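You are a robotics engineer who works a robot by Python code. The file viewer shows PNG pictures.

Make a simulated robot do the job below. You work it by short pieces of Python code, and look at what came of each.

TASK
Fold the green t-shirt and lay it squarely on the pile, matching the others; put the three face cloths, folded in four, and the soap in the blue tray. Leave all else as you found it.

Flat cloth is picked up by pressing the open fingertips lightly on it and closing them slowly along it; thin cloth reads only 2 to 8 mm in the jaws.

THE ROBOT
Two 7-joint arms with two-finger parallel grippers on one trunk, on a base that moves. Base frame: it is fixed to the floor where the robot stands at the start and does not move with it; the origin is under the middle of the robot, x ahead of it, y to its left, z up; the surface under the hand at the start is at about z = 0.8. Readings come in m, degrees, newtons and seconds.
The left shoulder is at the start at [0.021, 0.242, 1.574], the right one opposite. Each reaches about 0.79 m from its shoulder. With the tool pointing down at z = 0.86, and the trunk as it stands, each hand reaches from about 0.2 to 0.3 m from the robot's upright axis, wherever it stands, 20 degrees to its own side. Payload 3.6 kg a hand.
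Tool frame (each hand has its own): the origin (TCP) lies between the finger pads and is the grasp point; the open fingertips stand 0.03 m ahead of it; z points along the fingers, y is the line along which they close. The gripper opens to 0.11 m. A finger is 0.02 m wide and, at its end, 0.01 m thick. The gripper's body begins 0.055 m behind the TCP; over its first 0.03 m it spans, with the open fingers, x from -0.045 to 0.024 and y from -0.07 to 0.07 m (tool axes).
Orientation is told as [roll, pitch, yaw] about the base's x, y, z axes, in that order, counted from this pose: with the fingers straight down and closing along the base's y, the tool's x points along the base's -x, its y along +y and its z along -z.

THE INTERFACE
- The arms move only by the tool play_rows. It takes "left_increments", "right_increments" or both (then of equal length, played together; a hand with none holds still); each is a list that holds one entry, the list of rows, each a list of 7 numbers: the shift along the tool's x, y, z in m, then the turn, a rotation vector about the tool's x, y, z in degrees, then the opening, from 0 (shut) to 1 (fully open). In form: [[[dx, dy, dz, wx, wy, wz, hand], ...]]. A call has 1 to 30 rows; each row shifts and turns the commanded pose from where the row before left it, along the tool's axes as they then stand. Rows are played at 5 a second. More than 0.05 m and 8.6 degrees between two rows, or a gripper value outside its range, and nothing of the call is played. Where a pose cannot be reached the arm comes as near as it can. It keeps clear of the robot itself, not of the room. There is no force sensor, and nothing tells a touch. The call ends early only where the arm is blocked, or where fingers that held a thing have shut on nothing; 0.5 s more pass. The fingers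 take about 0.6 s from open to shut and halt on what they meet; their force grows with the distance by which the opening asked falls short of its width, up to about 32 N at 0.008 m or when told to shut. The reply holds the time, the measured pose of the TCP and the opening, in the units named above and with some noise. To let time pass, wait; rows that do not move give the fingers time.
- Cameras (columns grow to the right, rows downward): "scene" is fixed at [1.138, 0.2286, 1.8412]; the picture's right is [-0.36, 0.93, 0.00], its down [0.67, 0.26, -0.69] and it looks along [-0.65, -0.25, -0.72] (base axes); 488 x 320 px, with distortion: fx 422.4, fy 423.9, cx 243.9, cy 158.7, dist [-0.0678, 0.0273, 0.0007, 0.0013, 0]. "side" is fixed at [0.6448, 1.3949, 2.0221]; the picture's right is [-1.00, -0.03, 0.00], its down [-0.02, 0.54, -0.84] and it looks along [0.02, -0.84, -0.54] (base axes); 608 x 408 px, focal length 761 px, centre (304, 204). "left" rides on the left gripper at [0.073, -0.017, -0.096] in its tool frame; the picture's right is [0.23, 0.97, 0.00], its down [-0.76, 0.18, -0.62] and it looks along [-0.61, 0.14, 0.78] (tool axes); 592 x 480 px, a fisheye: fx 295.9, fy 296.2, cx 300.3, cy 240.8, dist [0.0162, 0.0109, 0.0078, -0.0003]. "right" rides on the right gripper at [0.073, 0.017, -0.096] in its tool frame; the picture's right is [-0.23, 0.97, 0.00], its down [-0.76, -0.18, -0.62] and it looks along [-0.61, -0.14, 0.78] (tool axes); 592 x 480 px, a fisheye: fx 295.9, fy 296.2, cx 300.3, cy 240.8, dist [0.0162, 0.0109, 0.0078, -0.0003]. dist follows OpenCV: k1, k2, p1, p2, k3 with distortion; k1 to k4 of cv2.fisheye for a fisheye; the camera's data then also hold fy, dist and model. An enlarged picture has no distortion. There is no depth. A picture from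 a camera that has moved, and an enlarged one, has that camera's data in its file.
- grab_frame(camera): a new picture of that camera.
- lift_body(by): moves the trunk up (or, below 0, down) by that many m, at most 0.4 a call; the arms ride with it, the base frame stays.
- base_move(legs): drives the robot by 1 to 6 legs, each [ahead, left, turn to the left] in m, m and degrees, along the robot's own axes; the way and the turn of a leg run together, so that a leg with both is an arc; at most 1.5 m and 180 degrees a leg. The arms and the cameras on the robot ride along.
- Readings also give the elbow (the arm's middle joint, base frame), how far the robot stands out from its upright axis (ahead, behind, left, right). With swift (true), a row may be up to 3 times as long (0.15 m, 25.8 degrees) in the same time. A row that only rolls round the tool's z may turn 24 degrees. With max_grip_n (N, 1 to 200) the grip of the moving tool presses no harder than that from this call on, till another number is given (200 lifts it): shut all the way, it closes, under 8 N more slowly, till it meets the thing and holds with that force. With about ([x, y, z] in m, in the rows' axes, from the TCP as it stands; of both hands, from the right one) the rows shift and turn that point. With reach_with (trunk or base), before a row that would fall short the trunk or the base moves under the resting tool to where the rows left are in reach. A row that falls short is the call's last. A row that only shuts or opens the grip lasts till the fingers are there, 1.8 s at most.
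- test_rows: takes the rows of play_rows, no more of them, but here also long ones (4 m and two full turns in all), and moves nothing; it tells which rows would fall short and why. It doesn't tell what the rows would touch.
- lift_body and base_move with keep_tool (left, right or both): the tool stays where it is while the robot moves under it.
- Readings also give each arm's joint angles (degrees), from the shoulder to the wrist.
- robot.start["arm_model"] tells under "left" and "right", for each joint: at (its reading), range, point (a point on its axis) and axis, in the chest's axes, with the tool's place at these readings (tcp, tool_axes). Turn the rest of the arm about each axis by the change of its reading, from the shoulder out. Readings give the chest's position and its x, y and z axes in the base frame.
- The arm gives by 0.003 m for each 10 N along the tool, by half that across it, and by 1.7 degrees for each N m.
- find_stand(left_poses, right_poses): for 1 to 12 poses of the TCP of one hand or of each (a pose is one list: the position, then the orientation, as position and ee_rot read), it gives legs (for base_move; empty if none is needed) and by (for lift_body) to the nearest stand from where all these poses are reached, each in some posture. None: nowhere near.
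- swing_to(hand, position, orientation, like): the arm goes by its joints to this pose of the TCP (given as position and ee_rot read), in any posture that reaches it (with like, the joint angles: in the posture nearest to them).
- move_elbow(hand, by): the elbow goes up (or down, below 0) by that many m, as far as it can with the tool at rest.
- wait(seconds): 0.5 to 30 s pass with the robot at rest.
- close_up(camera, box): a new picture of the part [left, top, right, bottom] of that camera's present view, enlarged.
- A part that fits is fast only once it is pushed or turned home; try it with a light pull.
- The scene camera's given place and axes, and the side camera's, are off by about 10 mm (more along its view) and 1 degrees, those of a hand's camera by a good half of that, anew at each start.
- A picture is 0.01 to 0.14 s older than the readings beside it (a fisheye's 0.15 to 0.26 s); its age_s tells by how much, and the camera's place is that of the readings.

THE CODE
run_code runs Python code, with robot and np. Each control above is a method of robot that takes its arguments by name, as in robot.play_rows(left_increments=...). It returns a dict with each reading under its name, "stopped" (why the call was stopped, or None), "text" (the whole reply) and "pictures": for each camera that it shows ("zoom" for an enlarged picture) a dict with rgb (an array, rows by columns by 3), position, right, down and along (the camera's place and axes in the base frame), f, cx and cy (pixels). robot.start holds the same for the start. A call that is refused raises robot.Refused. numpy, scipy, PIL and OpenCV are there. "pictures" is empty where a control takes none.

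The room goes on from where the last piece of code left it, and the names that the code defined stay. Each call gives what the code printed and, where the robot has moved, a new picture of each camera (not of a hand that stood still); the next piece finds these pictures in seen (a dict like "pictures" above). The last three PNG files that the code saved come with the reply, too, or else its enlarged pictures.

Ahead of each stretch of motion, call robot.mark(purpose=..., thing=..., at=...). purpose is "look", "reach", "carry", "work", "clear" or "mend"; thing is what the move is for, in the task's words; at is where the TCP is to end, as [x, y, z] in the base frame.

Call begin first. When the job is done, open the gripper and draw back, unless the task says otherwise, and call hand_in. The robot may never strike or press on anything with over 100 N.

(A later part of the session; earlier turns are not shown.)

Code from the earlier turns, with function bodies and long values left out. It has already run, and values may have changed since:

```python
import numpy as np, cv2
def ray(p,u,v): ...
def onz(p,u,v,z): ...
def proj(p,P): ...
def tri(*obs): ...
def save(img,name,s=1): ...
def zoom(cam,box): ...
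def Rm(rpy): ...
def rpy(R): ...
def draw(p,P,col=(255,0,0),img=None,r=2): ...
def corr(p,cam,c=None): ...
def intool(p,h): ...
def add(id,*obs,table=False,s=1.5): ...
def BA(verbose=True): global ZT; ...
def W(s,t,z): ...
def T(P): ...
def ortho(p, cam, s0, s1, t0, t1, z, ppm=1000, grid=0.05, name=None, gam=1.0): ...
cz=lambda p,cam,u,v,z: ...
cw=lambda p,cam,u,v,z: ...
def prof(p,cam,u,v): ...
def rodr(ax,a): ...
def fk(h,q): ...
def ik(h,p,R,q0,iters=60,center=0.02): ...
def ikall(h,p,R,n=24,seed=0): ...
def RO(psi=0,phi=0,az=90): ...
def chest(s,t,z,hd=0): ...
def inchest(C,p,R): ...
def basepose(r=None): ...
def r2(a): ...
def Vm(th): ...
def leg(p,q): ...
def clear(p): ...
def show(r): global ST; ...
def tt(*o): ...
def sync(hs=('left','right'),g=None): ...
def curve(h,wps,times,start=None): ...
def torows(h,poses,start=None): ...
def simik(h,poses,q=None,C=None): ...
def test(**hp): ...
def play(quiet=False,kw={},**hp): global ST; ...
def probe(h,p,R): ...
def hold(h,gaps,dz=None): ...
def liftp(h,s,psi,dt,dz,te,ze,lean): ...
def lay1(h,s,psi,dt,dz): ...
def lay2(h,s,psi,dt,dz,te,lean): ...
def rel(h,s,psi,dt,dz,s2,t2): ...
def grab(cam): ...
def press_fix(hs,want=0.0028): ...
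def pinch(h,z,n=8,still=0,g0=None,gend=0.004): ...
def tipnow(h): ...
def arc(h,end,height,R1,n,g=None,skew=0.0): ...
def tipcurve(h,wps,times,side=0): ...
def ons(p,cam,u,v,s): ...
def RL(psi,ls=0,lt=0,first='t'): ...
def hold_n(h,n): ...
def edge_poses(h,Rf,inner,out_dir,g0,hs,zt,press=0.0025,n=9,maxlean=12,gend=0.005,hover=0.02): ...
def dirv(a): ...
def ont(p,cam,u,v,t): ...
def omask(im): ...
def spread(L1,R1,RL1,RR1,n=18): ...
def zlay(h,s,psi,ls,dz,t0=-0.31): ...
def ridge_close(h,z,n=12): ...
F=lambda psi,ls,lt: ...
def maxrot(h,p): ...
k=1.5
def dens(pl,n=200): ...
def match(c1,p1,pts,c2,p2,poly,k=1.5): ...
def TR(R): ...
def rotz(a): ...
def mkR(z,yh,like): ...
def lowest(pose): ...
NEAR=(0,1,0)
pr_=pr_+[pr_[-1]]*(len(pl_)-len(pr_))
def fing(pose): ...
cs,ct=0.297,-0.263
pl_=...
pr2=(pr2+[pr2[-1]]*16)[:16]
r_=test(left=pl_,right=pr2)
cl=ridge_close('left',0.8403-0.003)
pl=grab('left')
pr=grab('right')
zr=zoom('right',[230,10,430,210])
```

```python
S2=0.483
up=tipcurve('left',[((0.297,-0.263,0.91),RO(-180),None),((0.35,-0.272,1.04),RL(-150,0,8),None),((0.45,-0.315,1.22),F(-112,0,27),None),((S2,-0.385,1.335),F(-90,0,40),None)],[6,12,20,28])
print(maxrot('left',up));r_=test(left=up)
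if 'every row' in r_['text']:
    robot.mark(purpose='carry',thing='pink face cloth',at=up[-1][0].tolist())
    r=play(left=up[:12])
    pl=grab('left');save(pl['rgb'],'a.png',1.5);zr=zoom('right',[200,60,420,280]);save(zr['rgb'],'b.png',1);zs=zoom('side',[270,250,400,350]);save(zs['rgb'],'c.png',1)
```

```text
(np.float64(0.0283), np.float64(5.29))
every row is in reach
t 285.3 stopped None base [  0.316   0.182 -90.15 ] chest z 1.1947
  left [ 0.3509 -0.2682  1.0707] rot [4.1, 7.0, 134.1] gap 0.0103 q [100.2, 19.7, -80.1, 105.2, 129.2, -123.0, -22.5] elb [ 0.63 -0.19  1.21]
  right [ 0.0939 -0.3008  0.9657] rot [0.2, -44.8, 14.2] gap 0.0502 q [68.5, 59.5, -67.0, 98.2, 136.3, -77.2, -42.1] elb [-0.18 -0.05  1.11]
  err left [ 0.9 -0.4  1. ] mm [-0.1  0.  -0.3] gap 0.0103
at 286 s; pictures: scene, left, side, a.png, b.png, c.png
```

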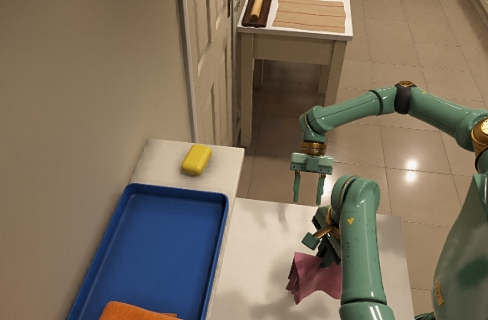

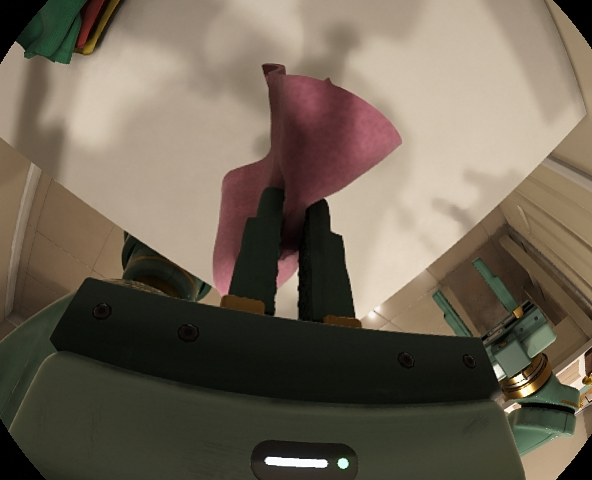

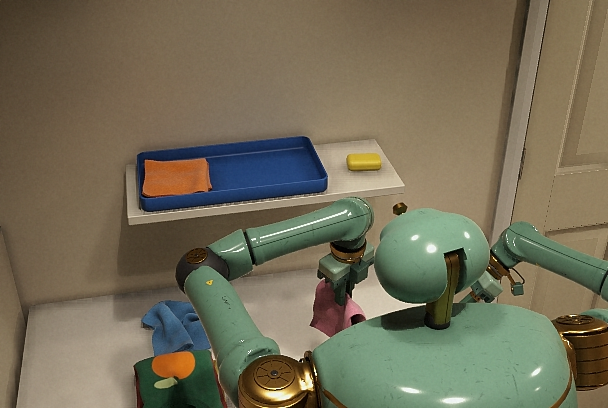

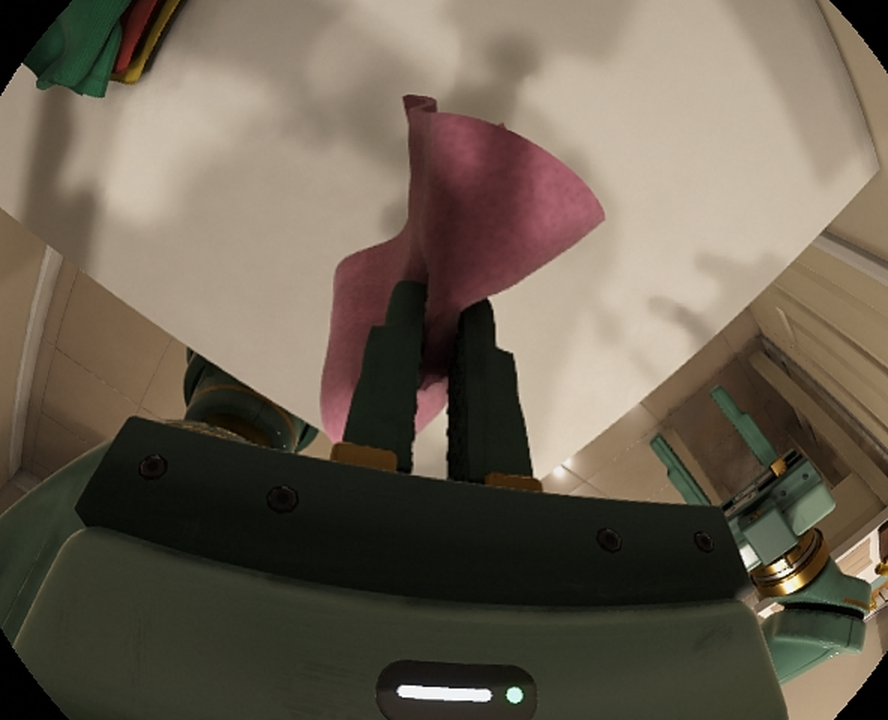

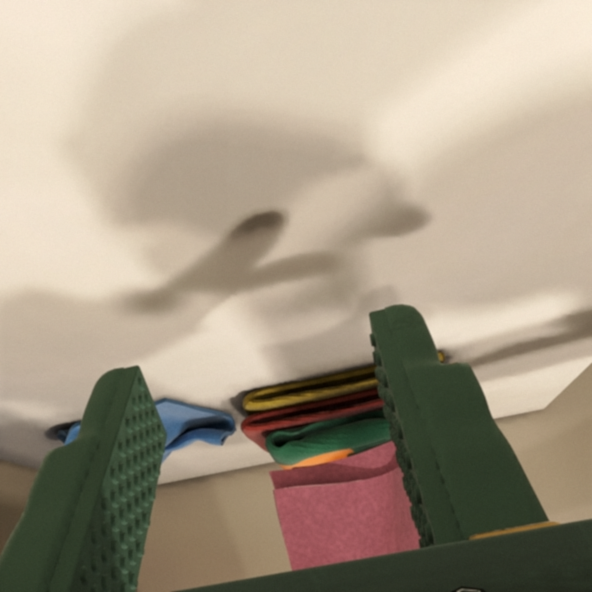

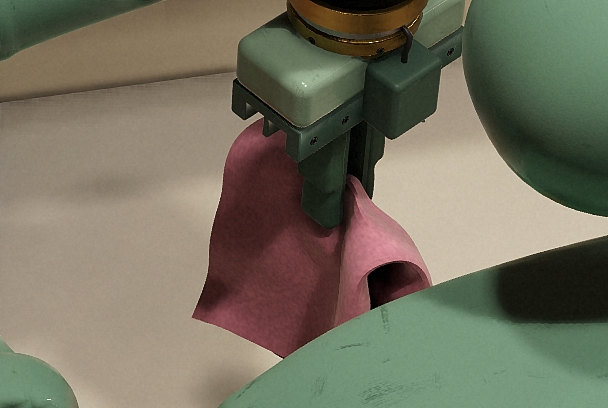

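```python
zc=zoom('scene',[275,235,365,315]);save(zc['rgb'],'a.png',2)
zl=zoom('left',[190,40,430,280]);save(zl['rgb'],'b.png',1.5)
pr=grab('right');save(pr['rgb'],'c.png',1.5)
```

```text
at 289 s; pictures: a.png, b.png, c.png
```

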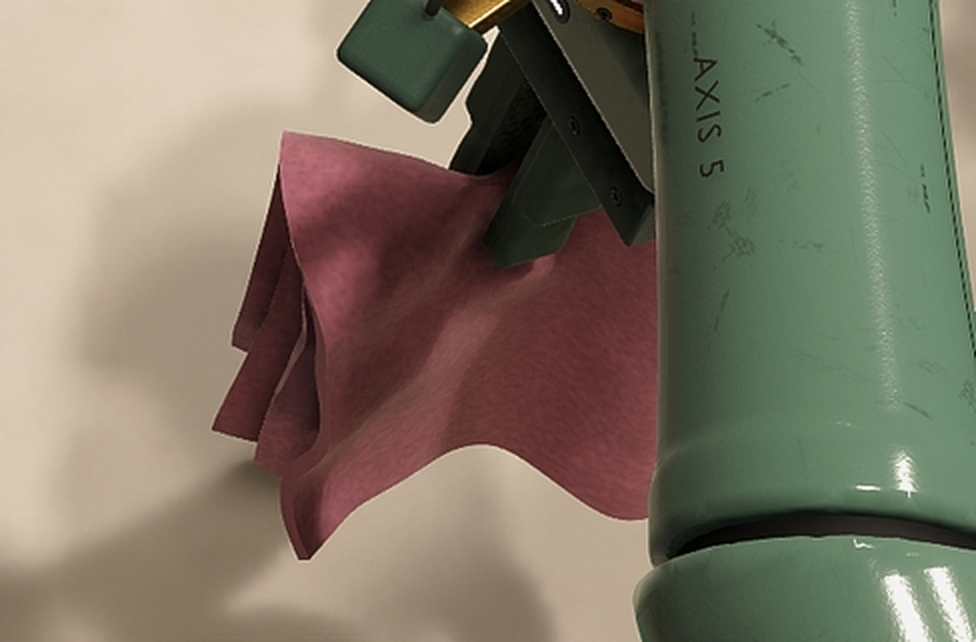

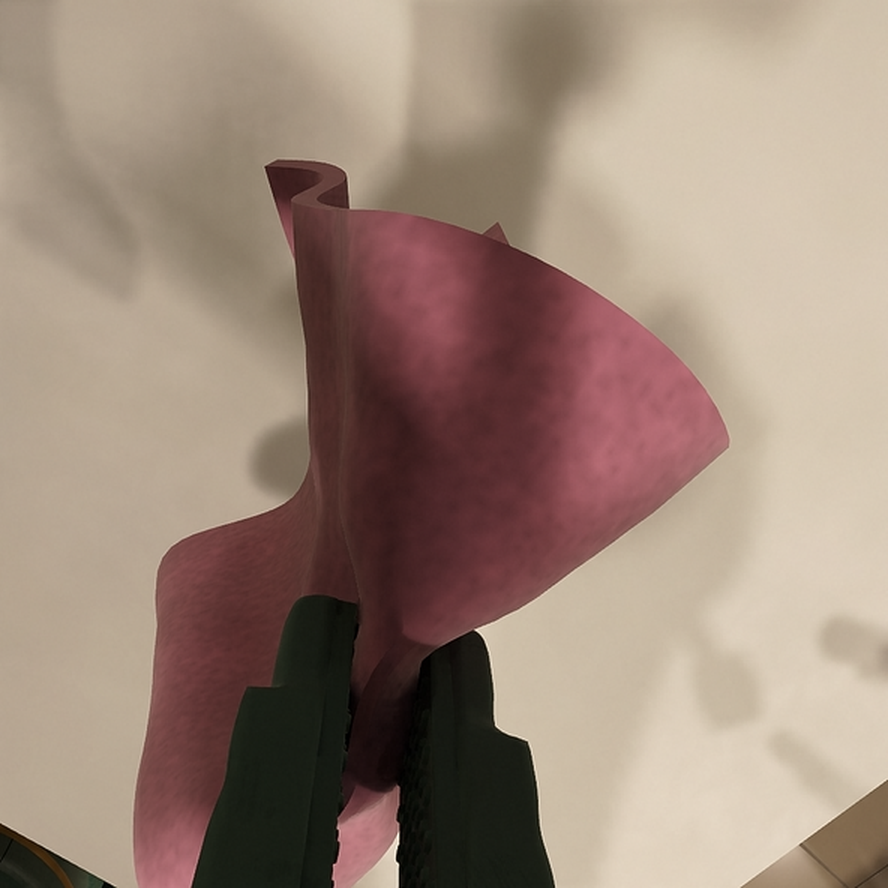

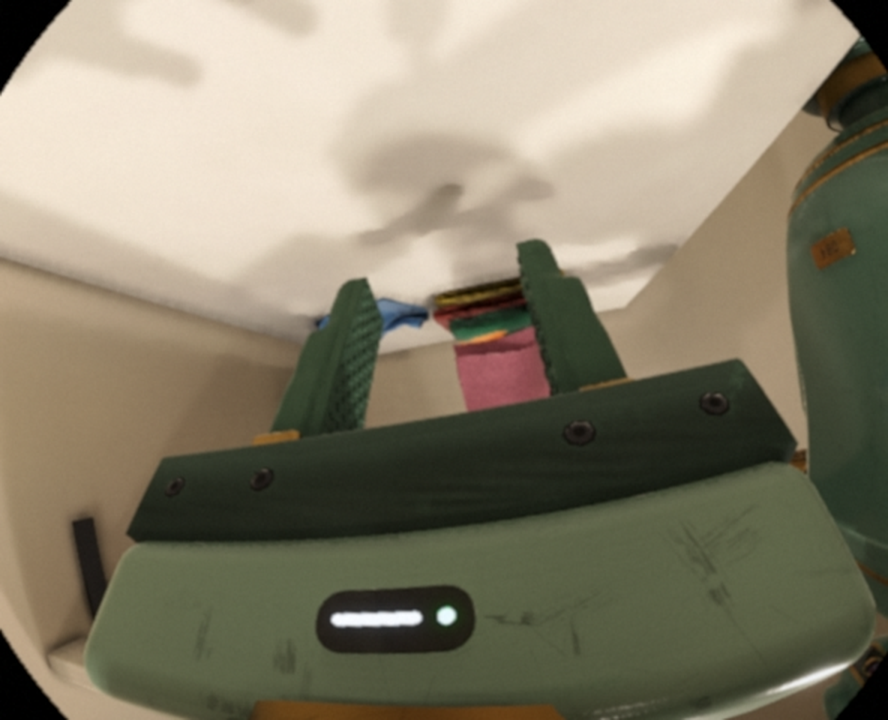

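```python
r=play(left=up[12:])
zs=zoom('side',[210,140,330,250]);save(zs['rgb'],'a.png',1.5)
zc=zoom('scene',[190,220,330,320]);save(zc['rgb'],'b.png',1.5)
pl=grab('left');save(pl['rgb'],'c.png',1.5)
```

```text
t 292.2 stopped None base [  0.316   0.182 -90.15 ] chest z 1.1931
  left [ 0.484  -0.3664  1.3587] rot [39.9, -0.2, -166.0] gap 0.0094 q [131.5, 32.1, -77.5, 86.5, 126.0, -122.3, 5.8] elb [ 0.7  -0.12  1.35]
  right [ 0.0942 -0.3008  0.9657] rot [0.2, -44.7, 14.2] gap 0.0502 q [68.8, 59.6, -66.9, 98.4, 136.4, -77.3, -41.8] elb [-0.18 -0.05  1.11]
  err left [ 1.  -0.7  0.7] mm [ 0.1  0.2 -0.2] gap 0.0094
at 293 s; pictures: scene, left, side, a.png, b.png, c.png
```

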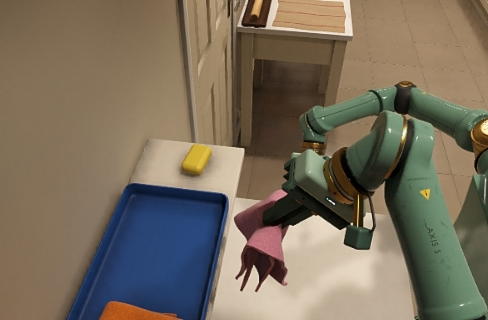

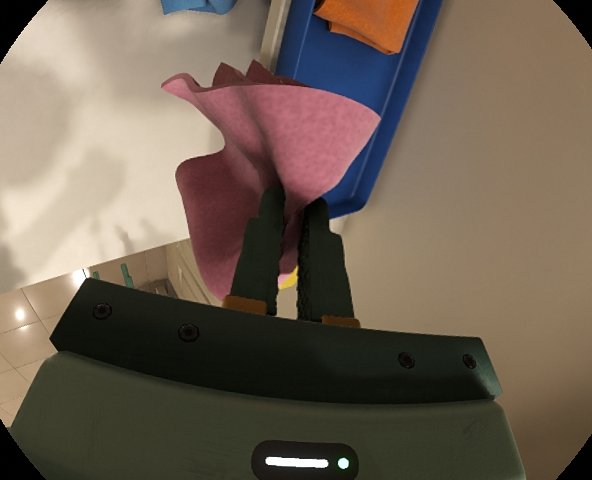

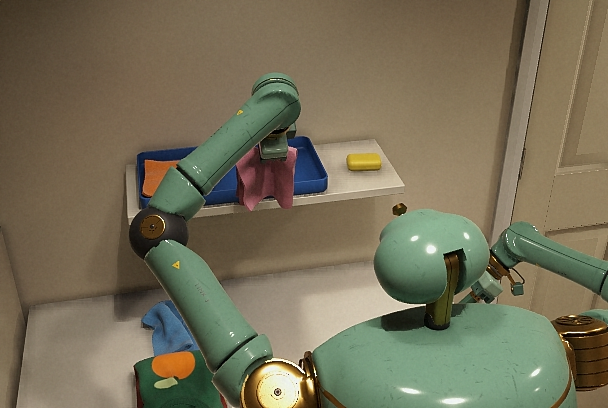

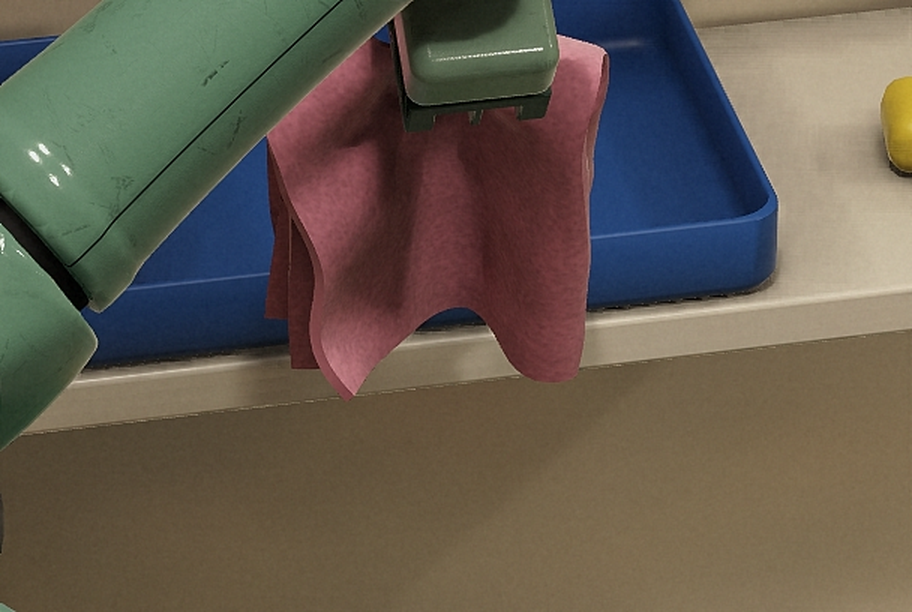

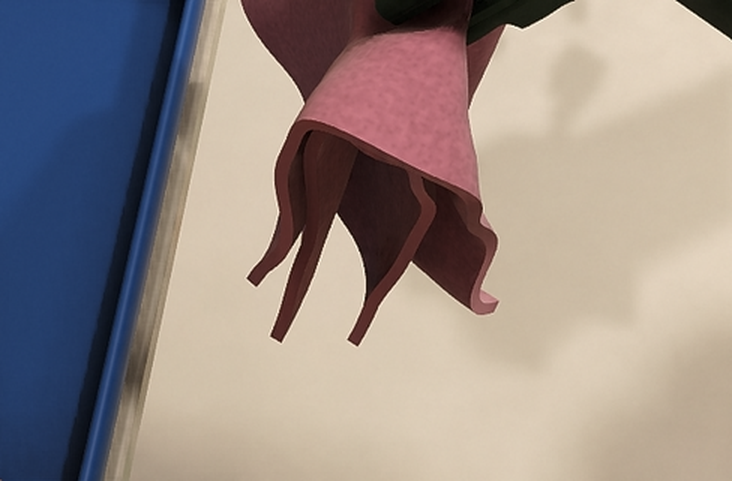

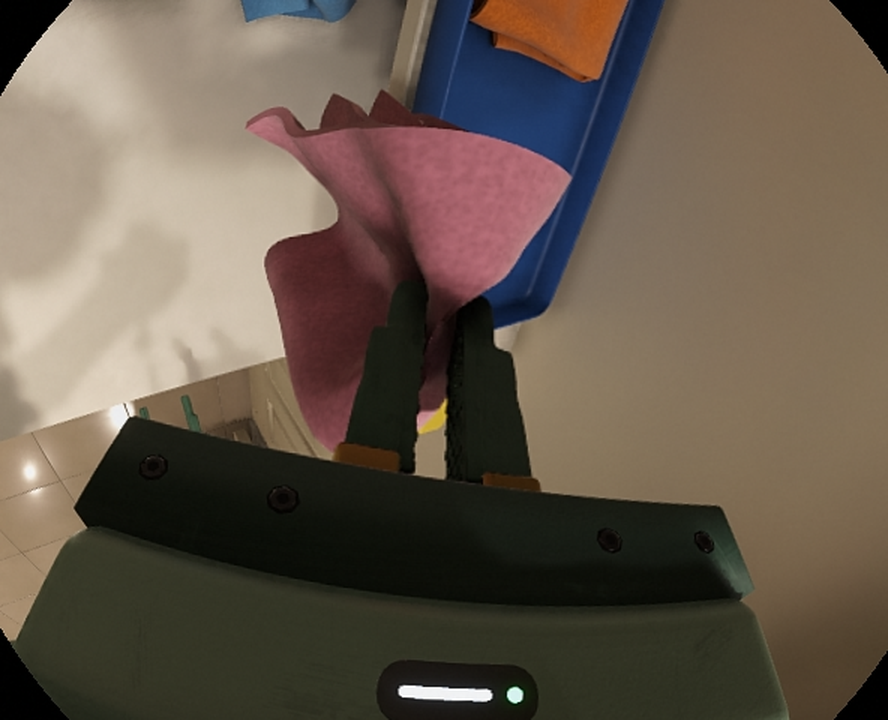

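```python
print('far outer',tt(('side',zs,266/k,318/k),('scene',zc,252/k,283/k),('left',pl,383/k,90/k)))
print('2nd',tt(('side',zs,290/k,368/k),('scene',zc,277/k,344/k),('left',pl,336/k,94/k)))
print('near outer',tt(('side',zs,348/k,399/k),('scene',zc,485/k,312/k),('left',pl,247/k,125/k)))
print('spine +s',tt(('scene',zc,305/k,122/k),('left',pl,571/k,178/k)))
print('closed bottom',tt(('side',zs,545/k,382/k),('left',pl,270/k,248/k)))
print('spine -s',ont(zs,'side',605/k,55/k,-0.39),'closed side',ont(zs,'side',585/k,330/k,-0.36))
print('orange -s edge',cz(pl,'left',597/k,80/k,1.19),cz(pl,'left',472/k,22/k,1.19))
```

```text
far outer (array([ 0.5352, -0.4275,  1.2193]), [0.0066, 0.013, 0.0075])
2nd (array([ 0.5322, -0.4179,  1.1945]), [0.0014, 0.005, 0.0062])
near outer (array([ 0.5211, -0.3541,  1.2214]), [0.0019, 0.0013, 0.0024])
spine +s (array([ 0.5389, -0.4133,  1.3489]), [0.0012, 0.0012])
closed bottom (array([ 0.4459, -0.3793,  1.2005]), [0.0025, 0.0025])
spine -s [ 0.4186 -0.39    1.3274] closed side [ 0.4328 -0.36    1.2344]
orange -s edge [ 0.5878 -0.6538  1.19  ] [ 0.5943 -0.4982  1.19  ]
at 293 s; pictures: none, as the robot has not moved
```

```python
Y=lambda y,lt,ls=0:rotz(y)@F(-90,ls,lt)
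lay=tipcurve('left',[((0.483,-0.425,1.312),Y(3,41),None),((0.487,-0.49,1.277),Y(6,42),None),((0.495,-0.553,1.245),Y(7,43),None),((0.501,-0.595,1.215),Y(7,44),None)],[4,9,14,19])
print(maxrot('left',lay),[lowest(q)[0] for q in lay[-4:]]);r_=test(left=lay)
if 'every row' in r_['text']:
    robot.mark(purpose='carry',thing='pink face cloth',at=lay[-1][0].tolist())
    r=play(left=lay)
    zs=zoom('side',[190,120,330,230]);save(zs['rgb'],'a.png',1.5)
    zc=zoom('scene',[70,190,250,320]);save(zc['rgb'],'b.png',1.5)
    pl=grab('left');save(pl['rgb'],'c.png',1.5)
```

```text
(np.float64(0.0153), np.float64(0.79)) [np.float64(1.244), np.float64(1.236), np.float64(1.23), np.float64(1.228)]
every row is in reach
t 297.7 stopped None base [  0.316   0.182 -90.15 ] chest z 1.1928
  left [ 0.4991 -0.5749  1.2366] rot [43.8, 0.0, -158.8] gap 0.0094 q [111.6, 10.8, -74.0, 38.0, 85.5, -89.4, -29.9] elb [ 0.59 -0.19  1.27]
  right [ 0.094  -0.3008  0.9657] rot [0.1, -44.8, 14.2] gap 0.0502 q [68.8, 59.7, -66.9, 98.4, 136.4, -77.4, -41.8] elb [-0.18 -0.05  1.11]
  err left [ 0.7 -0.5  0. ] mm [0.2 0.  0. ] gap 0.0094
at 298 s; pictures: scene, left, side, a.png, b.png, c.png
```

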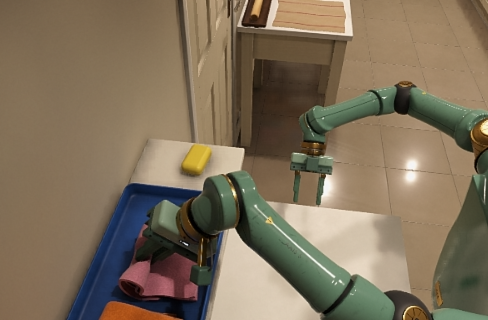

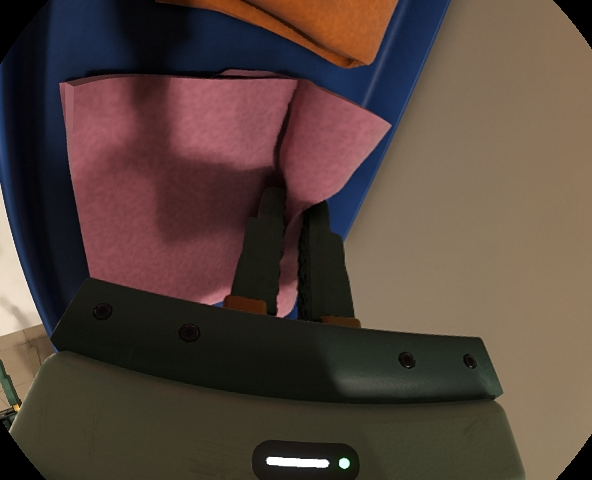

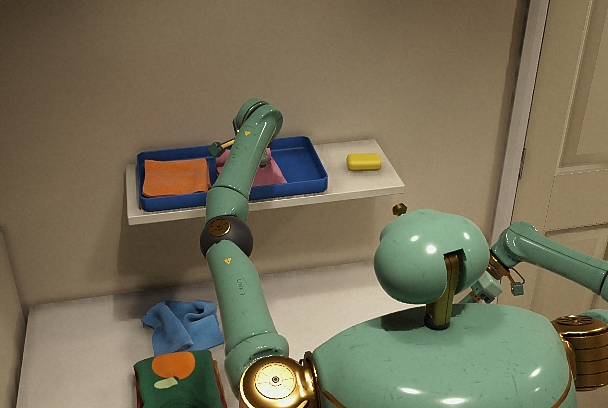

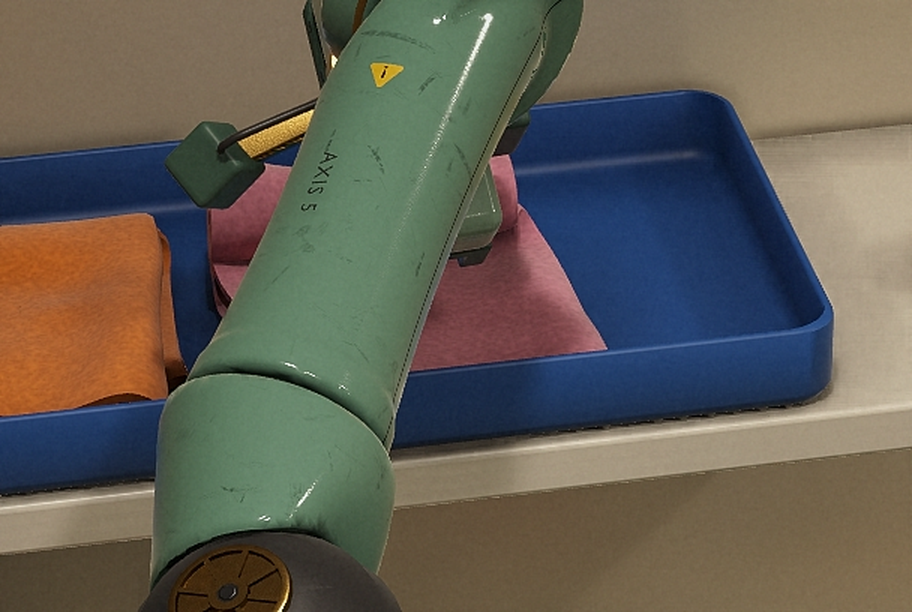

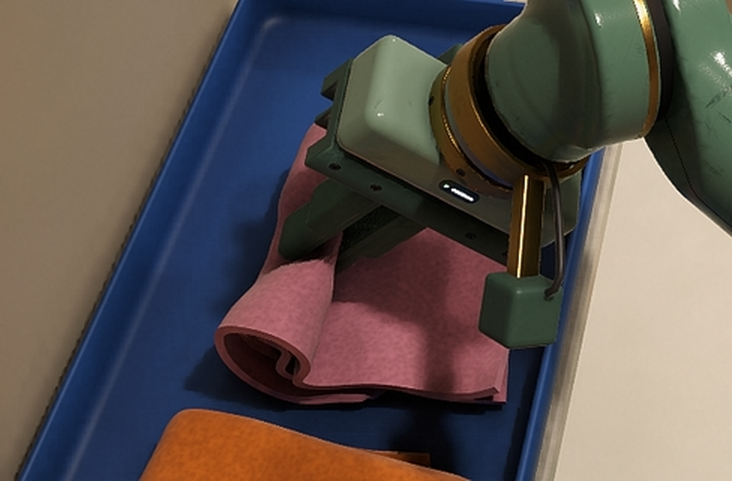

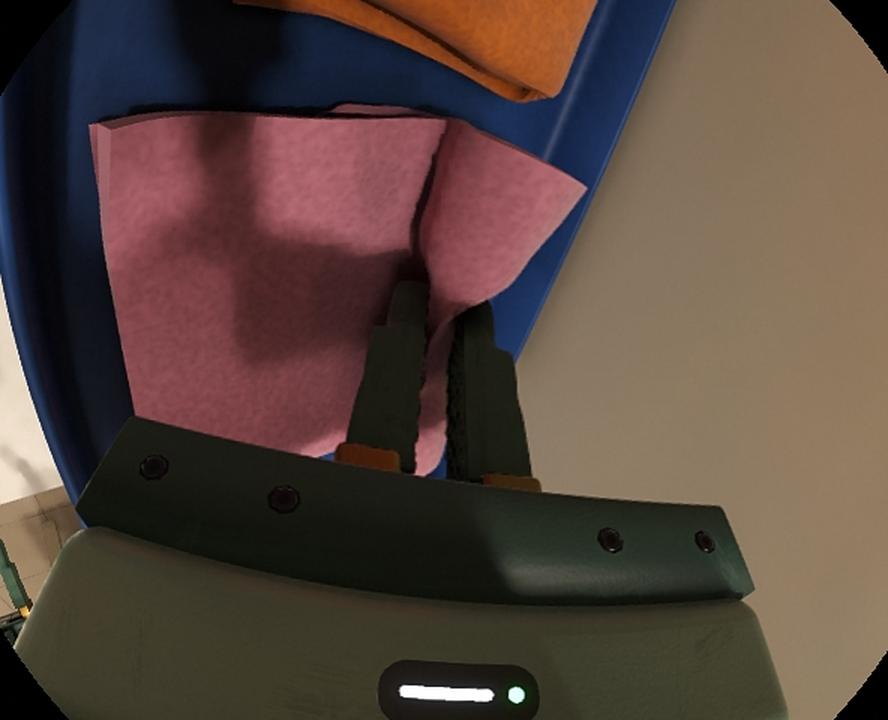

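```python
a=ortho(pl,'left',0.38,0.64,-0.70,-0.45,1.19,ppm=3000,grid=0.02,name='a.png',gam=0.7)
print(cz(pl,'left',100/k,125/k,1.19),cz(pl,'left',135/k,412/k,1.19),cz(pl,'left',440/k,120/k,1.195))
print(cz(zs,'side',607/k,350/k,1.187),cz(zs,'side',520/k,205/k,1.187))
```

```text
[ 0.5484 -0.4984  1.19  ] [ 0.4679 -0.5042  1.19  ] [ 0.5612 -0.5906  1.195 ]
[ 0.417 -0.503  1.187] [ 0.429  -0.6256  1.187 ]
at 298 s; pictures: a.png
```

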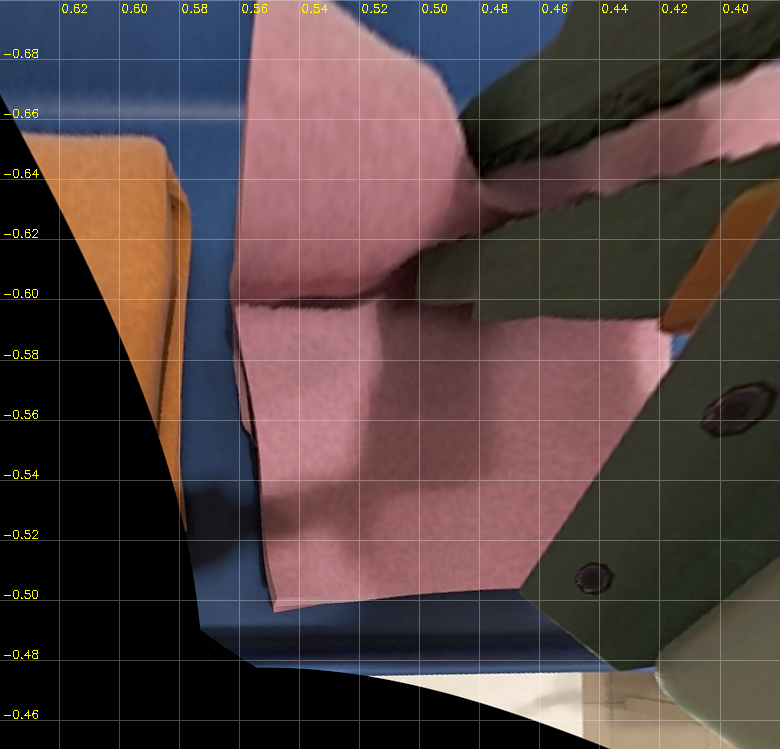

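```python
rel=tipcurve('left',[((0.501,-0.592,1.210),Y(6,44),0.035),((0.503,-0.612,1.221),Y(5,44),None),((0.503,-0.585,1.262),Y(4,43),None),((0.505,-0.52,1.285),Y(2,42),None)],[4,8,12,16],side=NEAR)
print(maxrot('left',rel),[lowest(q)[0] for q in rel[:8]]);r_=test(left=rel)
if 'every row' in r_['text']:
    robot.mark(purpose='clear',thing='pink face cloth',at=rel[-1][0].tolist())
    r=play(left=rel)
    zs=zoom('side',[130,120,330,230]);save(zs['rgb'],'a.png',1.5)
    zc=zoom('scene',[70,190,250,320]);save(zc['rgb'],'b.png',1.5)
    pl=grab('left');save(pl['rgb'],'c.png',1.5)
```

```text
(np.float64(0.0229), np.float64(0.56)) [np.float64(1.229), np.float64(1.232), np.float64(1.235), np.float64(1.238), np.float64(1.239), np.float64(1.241), np.float64(1.245), np.float64(1.249)]
left hand would fall short: row 6, 7, 8 (row 6: the arm is stretched; short by 0.009 m and 0.0 degrees; another posture of the arm reaches the last pose; with reach_with the robot looks for a place from which the rows are in reach)
at 298 s; pictures: scene, side
```

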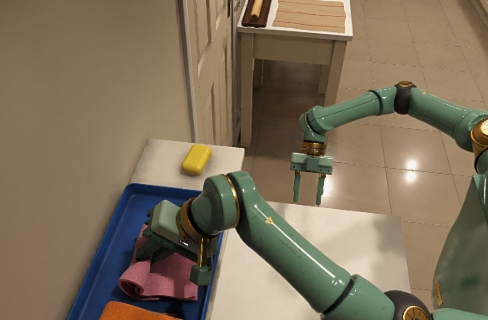

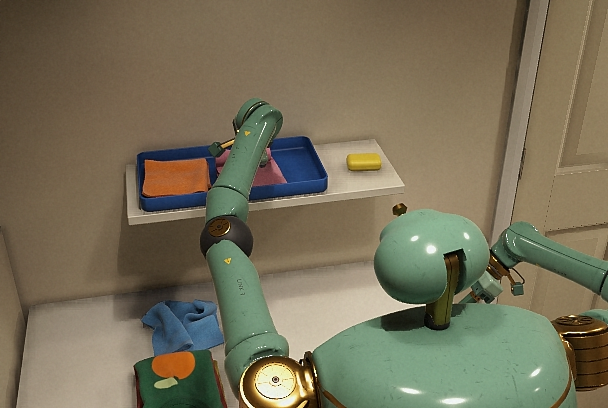

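```python
rel=tipcurve('left',[((0.501,-0.592,1.210),Y(6,47),0.033),((0.503,-0.612,1.221),Y(4,52),None),((0.503,-0.585,1.262),Y(3,49),None),((0.505,-0.52,1.285),Y(2,44),None)],[4,8,12,16],side=NEAR)
print(maxrot('left',rel),[lowest(q)[0] for q in rel[:8]]);r_=test(left=rel)
if 'every row' in r_['text']:
    robot.mark(purpose='clear',thing='pink face cloth',at=rel[-1][0].tolist())
    r=play(left=rel)
    zs=zoom('side',[130,120,330,230]);save(zs['rgb'],'a.png',1.5)
    zc=zoom('scene',[70,190,250,320]);save(zc['rgb'],'b.png',1.5)
    pl=grab('left');save(pl['rgb'],'c.png',1.5)
```

```text
(np.float64(0.0223), np.float64(1.35)) [np.float64(1.228), np.float64(1.229), np.float64(1.231), np.float64(1.232), np.float64(1.231), np.float64(1.232), np.float64(1.233), np.float64(1.235)]
every row is in reach
t 301.3 stopped None base [  0.316   0.182 -90.15 ] chest z 1.1927
  left [ 0.5067 -0.5145  1.3216] rot [44.0, -0.2, -163.9] gap 0.0331 q [118.8, 19.3, -71.1, 53.7, 97.3, -104.0, -23.8] elb [ 0.63 -0.17  1.31]
  right [ 0.0942 -0.3006  0.9658] rot [0.2, -44.8, 14.2] gap 0.0502 q [68.8, 59.7, -66.9, 98.4, 136.4, -77.4, -41.8] elb [-0.18 -0.05  1.11]
  err left [1.9 0.2 0.1] mm [-0.   0.2 -0. ] gap 0.0331
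at 301 s; pictures: scene, left, side, a.png, b.png, c.png
```

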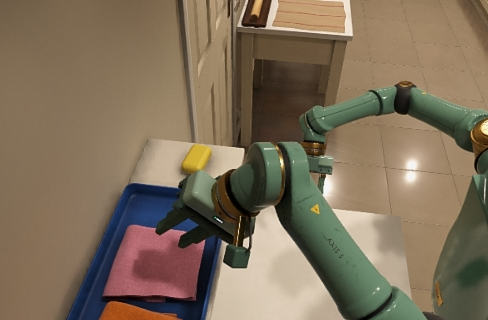

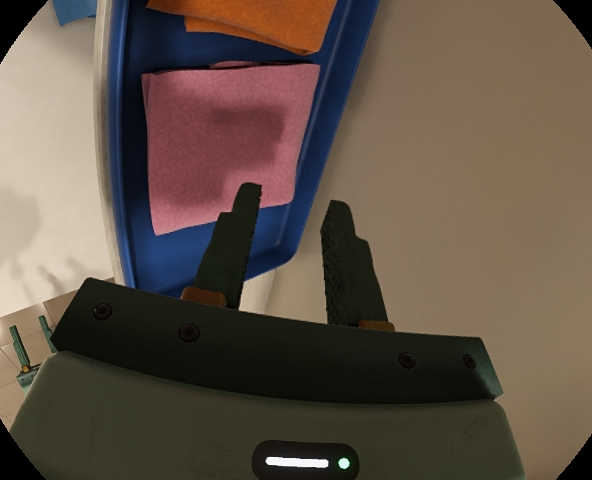

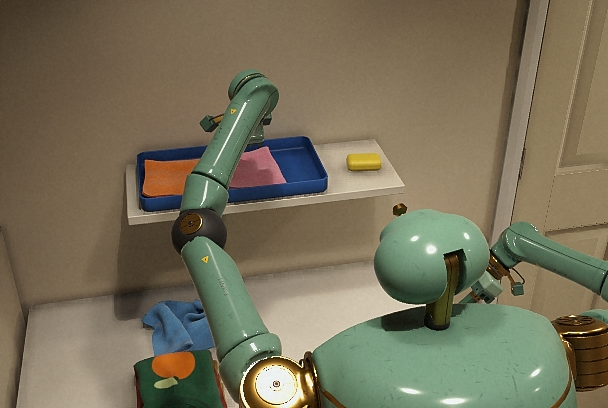

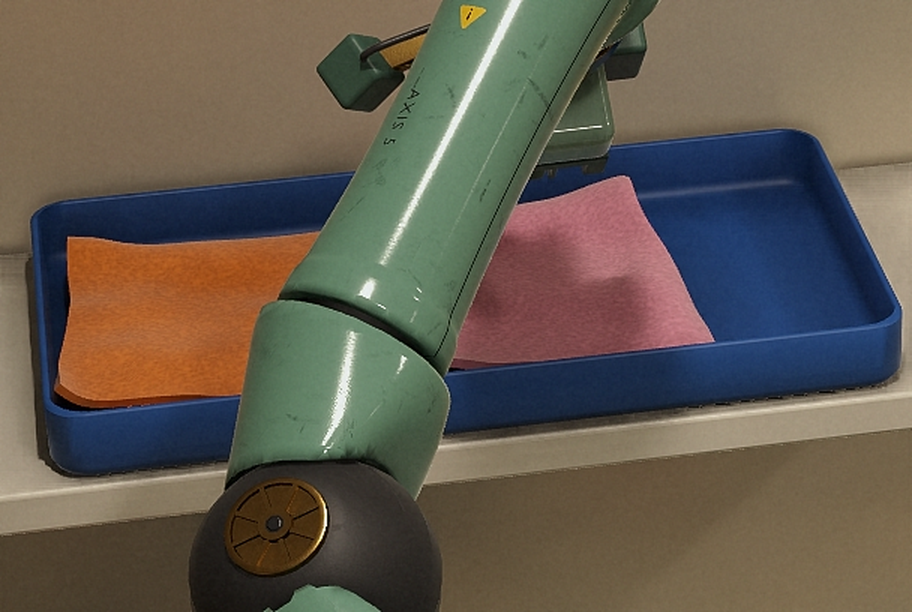

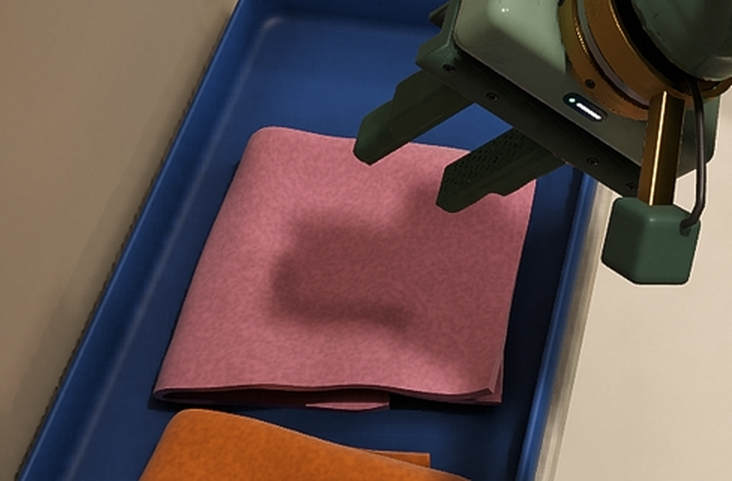

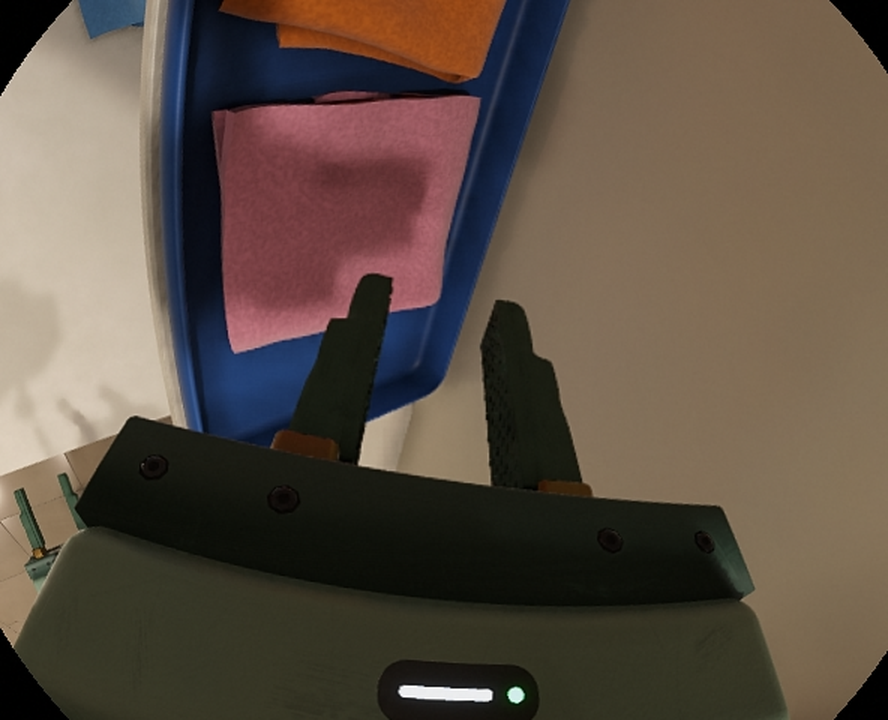

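```python
zc=zoom('scene',[125,278,205,312]);save(zc['rgb'],'a.png',2)
zl=zoom('left',[130,20,330,130]);save((255*(zl['rgb']/255.)**0.7).astype(np.uint8),'b.png',2)
zs=zoom('side',[130,285,240,365]);save(zs['rgb'],'c.png',1.5)
```

```text
at 301 s; pictures: a.png, b.png, c.png
```

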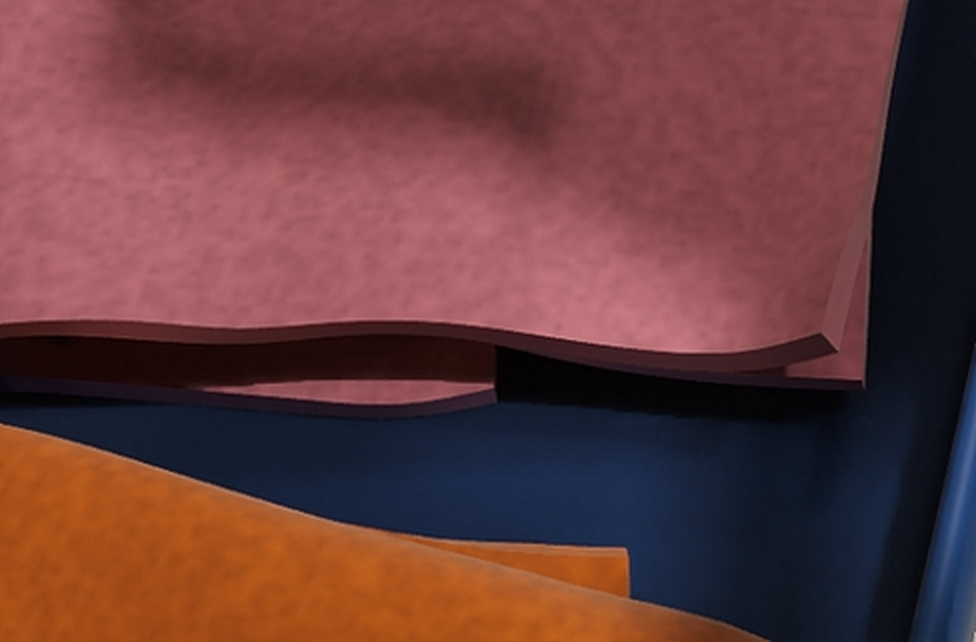

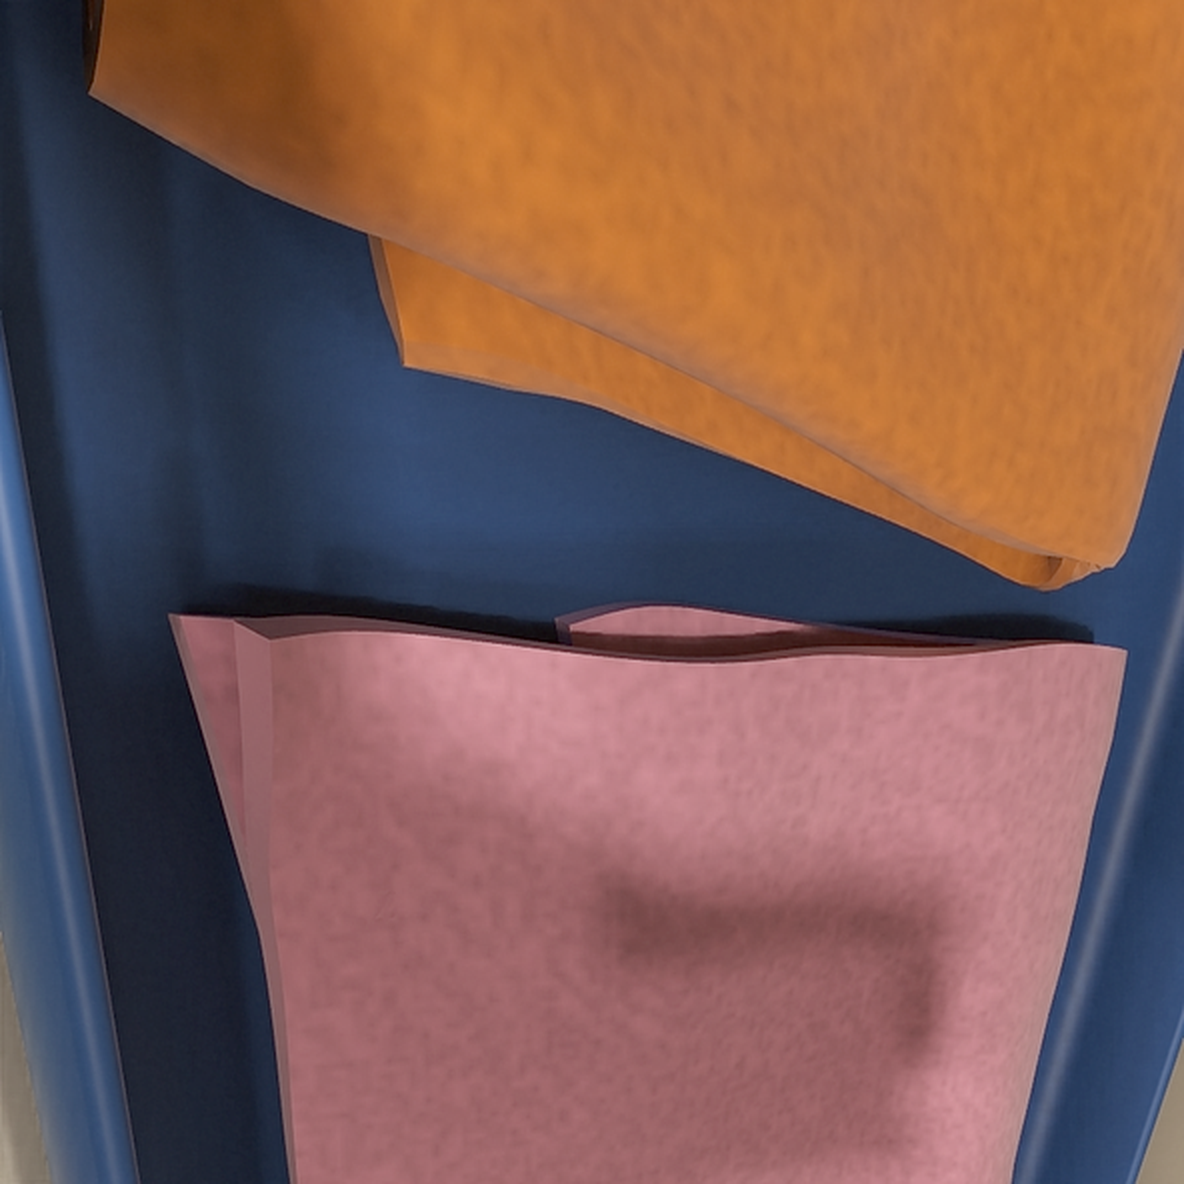

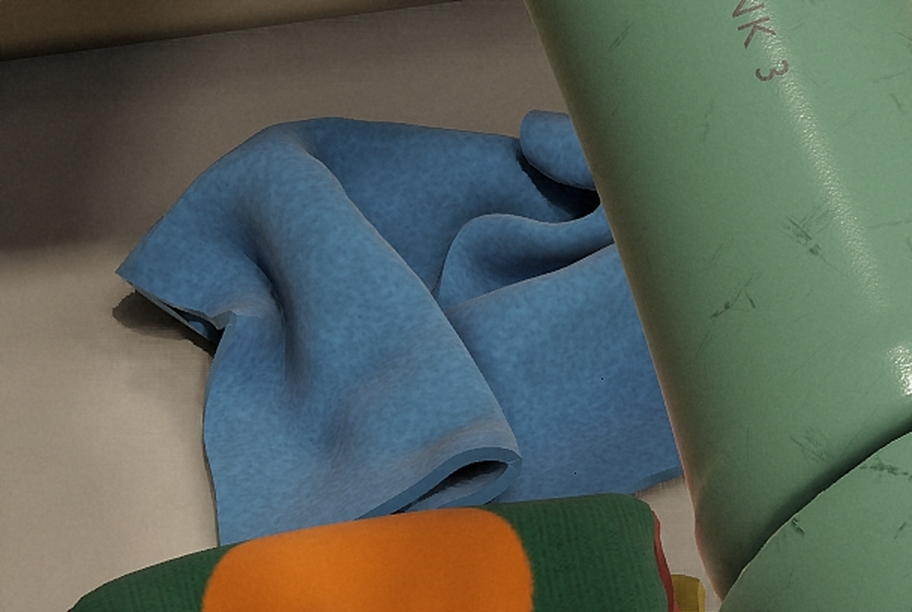

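```python
a=ortho(pl,'left',0.38,0.66,-0.70,-0.45,1.19,ppm=3000,grid=0.02,name='a.png',gam=0.7)
print('pink T_near',tt(('left',zl,270/2,638/2),('scene',zc,822/2,333/2)))
print('pink B_near',tt(('left',zl,172/2,613/2),('scene',zc,865/2,381/2)))
print('pink low corner',tt(('left',zl,570/2,628/2),('scene',zc,495/2,388/2)))
print('orange low',tt(('left',zl,405/2,367/2),('scene',zc,627/2,549/2)))
print('pink spine',cz(zl,'left',1126/2,652/2,1.192),'orange top corner',cz(zl,'left',92/2,95/2,1.192),'orange spine',cz(zl,'left',1120/2,560/2,1.195))
z2=zoom('scene',[95,268,165,312]);save((255*(z2['rgb']/255.)**0.6).astype(np.uint8),'b.png',2)
z3=zoom('scene',[135,275,205,315]);save((255*(z3['rgb']/255.)**0.45).astype(np.uint8),'c.png',2)
```

```text
pink T_near (array([ 0.554 , -0.4984,  1.205 ]), [0.0002, 0.0002])
pink B_near (array([ 0.5524, -0.4939,  1.1893]), [0.0, 0.0])
pink low corner (array([ 0.5588, -0.5444,  1.185 ]), [0.0, 0.0])
orange low (array([ 0.5812, -0.5193,  1.1918]), [0.0001, 0.0001])
pink spine [ 0.5745 -0.6501  1.192 ] orange top corner [ 0.5934 -0.4909  1.192 ] orange spine [ 0.5871 -0.6394  1.195 ]
at 301 s; pictures: a.png, b.png, c.png
```

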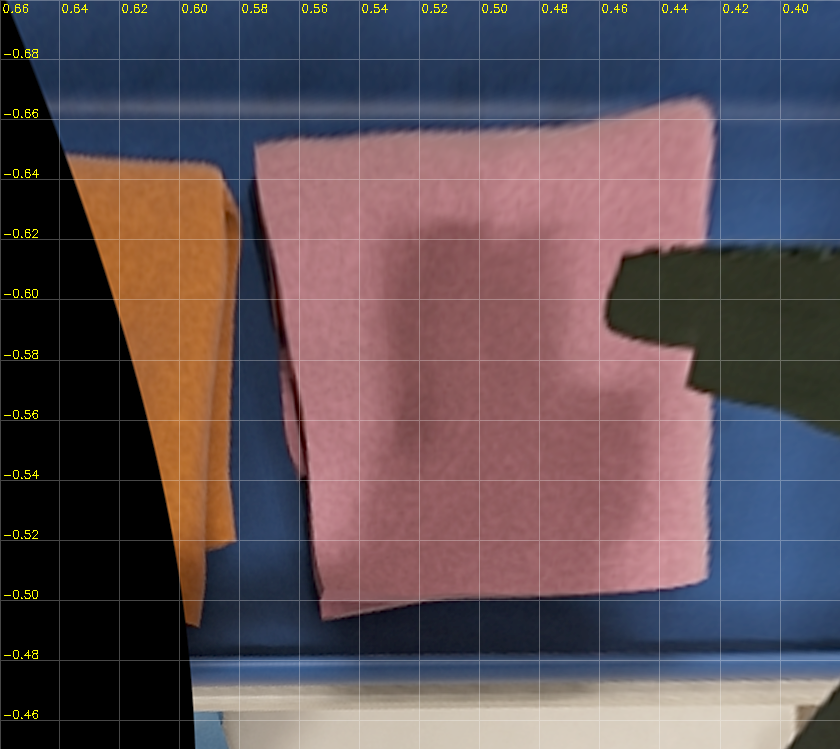

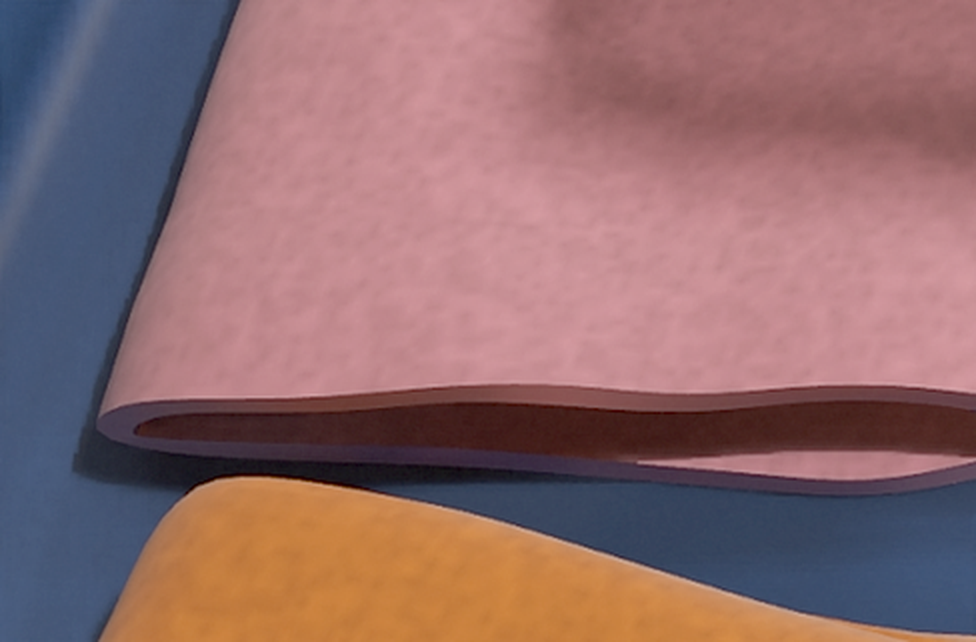

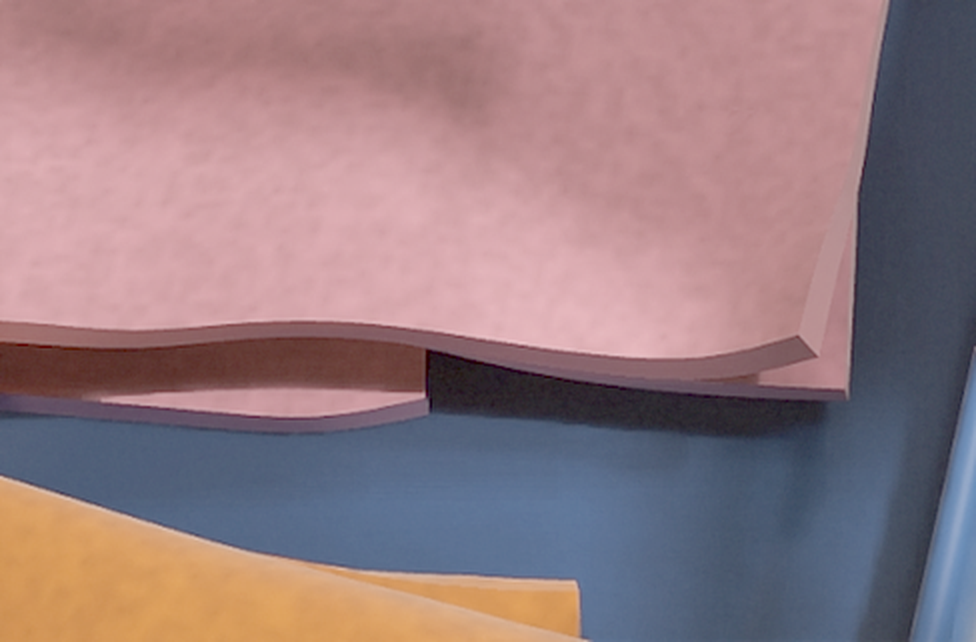

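```python
zs=zoom('side',[132,145,232,212]);save(zs['rgb'],'a.png',2)
a=ortho(zs,'side',0.55,0.78,-0.70,-0.45,1.195,ppm=3000,grid=0.02,name='b.png',gam=0.8)
pl=grab('left');a=ortho(pl,'left',0.5,0.78,-0.70,-0.45,1.195,ppm=3000,grid=0.02,name='c.png',gam=0.8)
```

```text
at 301 s; pictures: a.png, b.png, c.png
```

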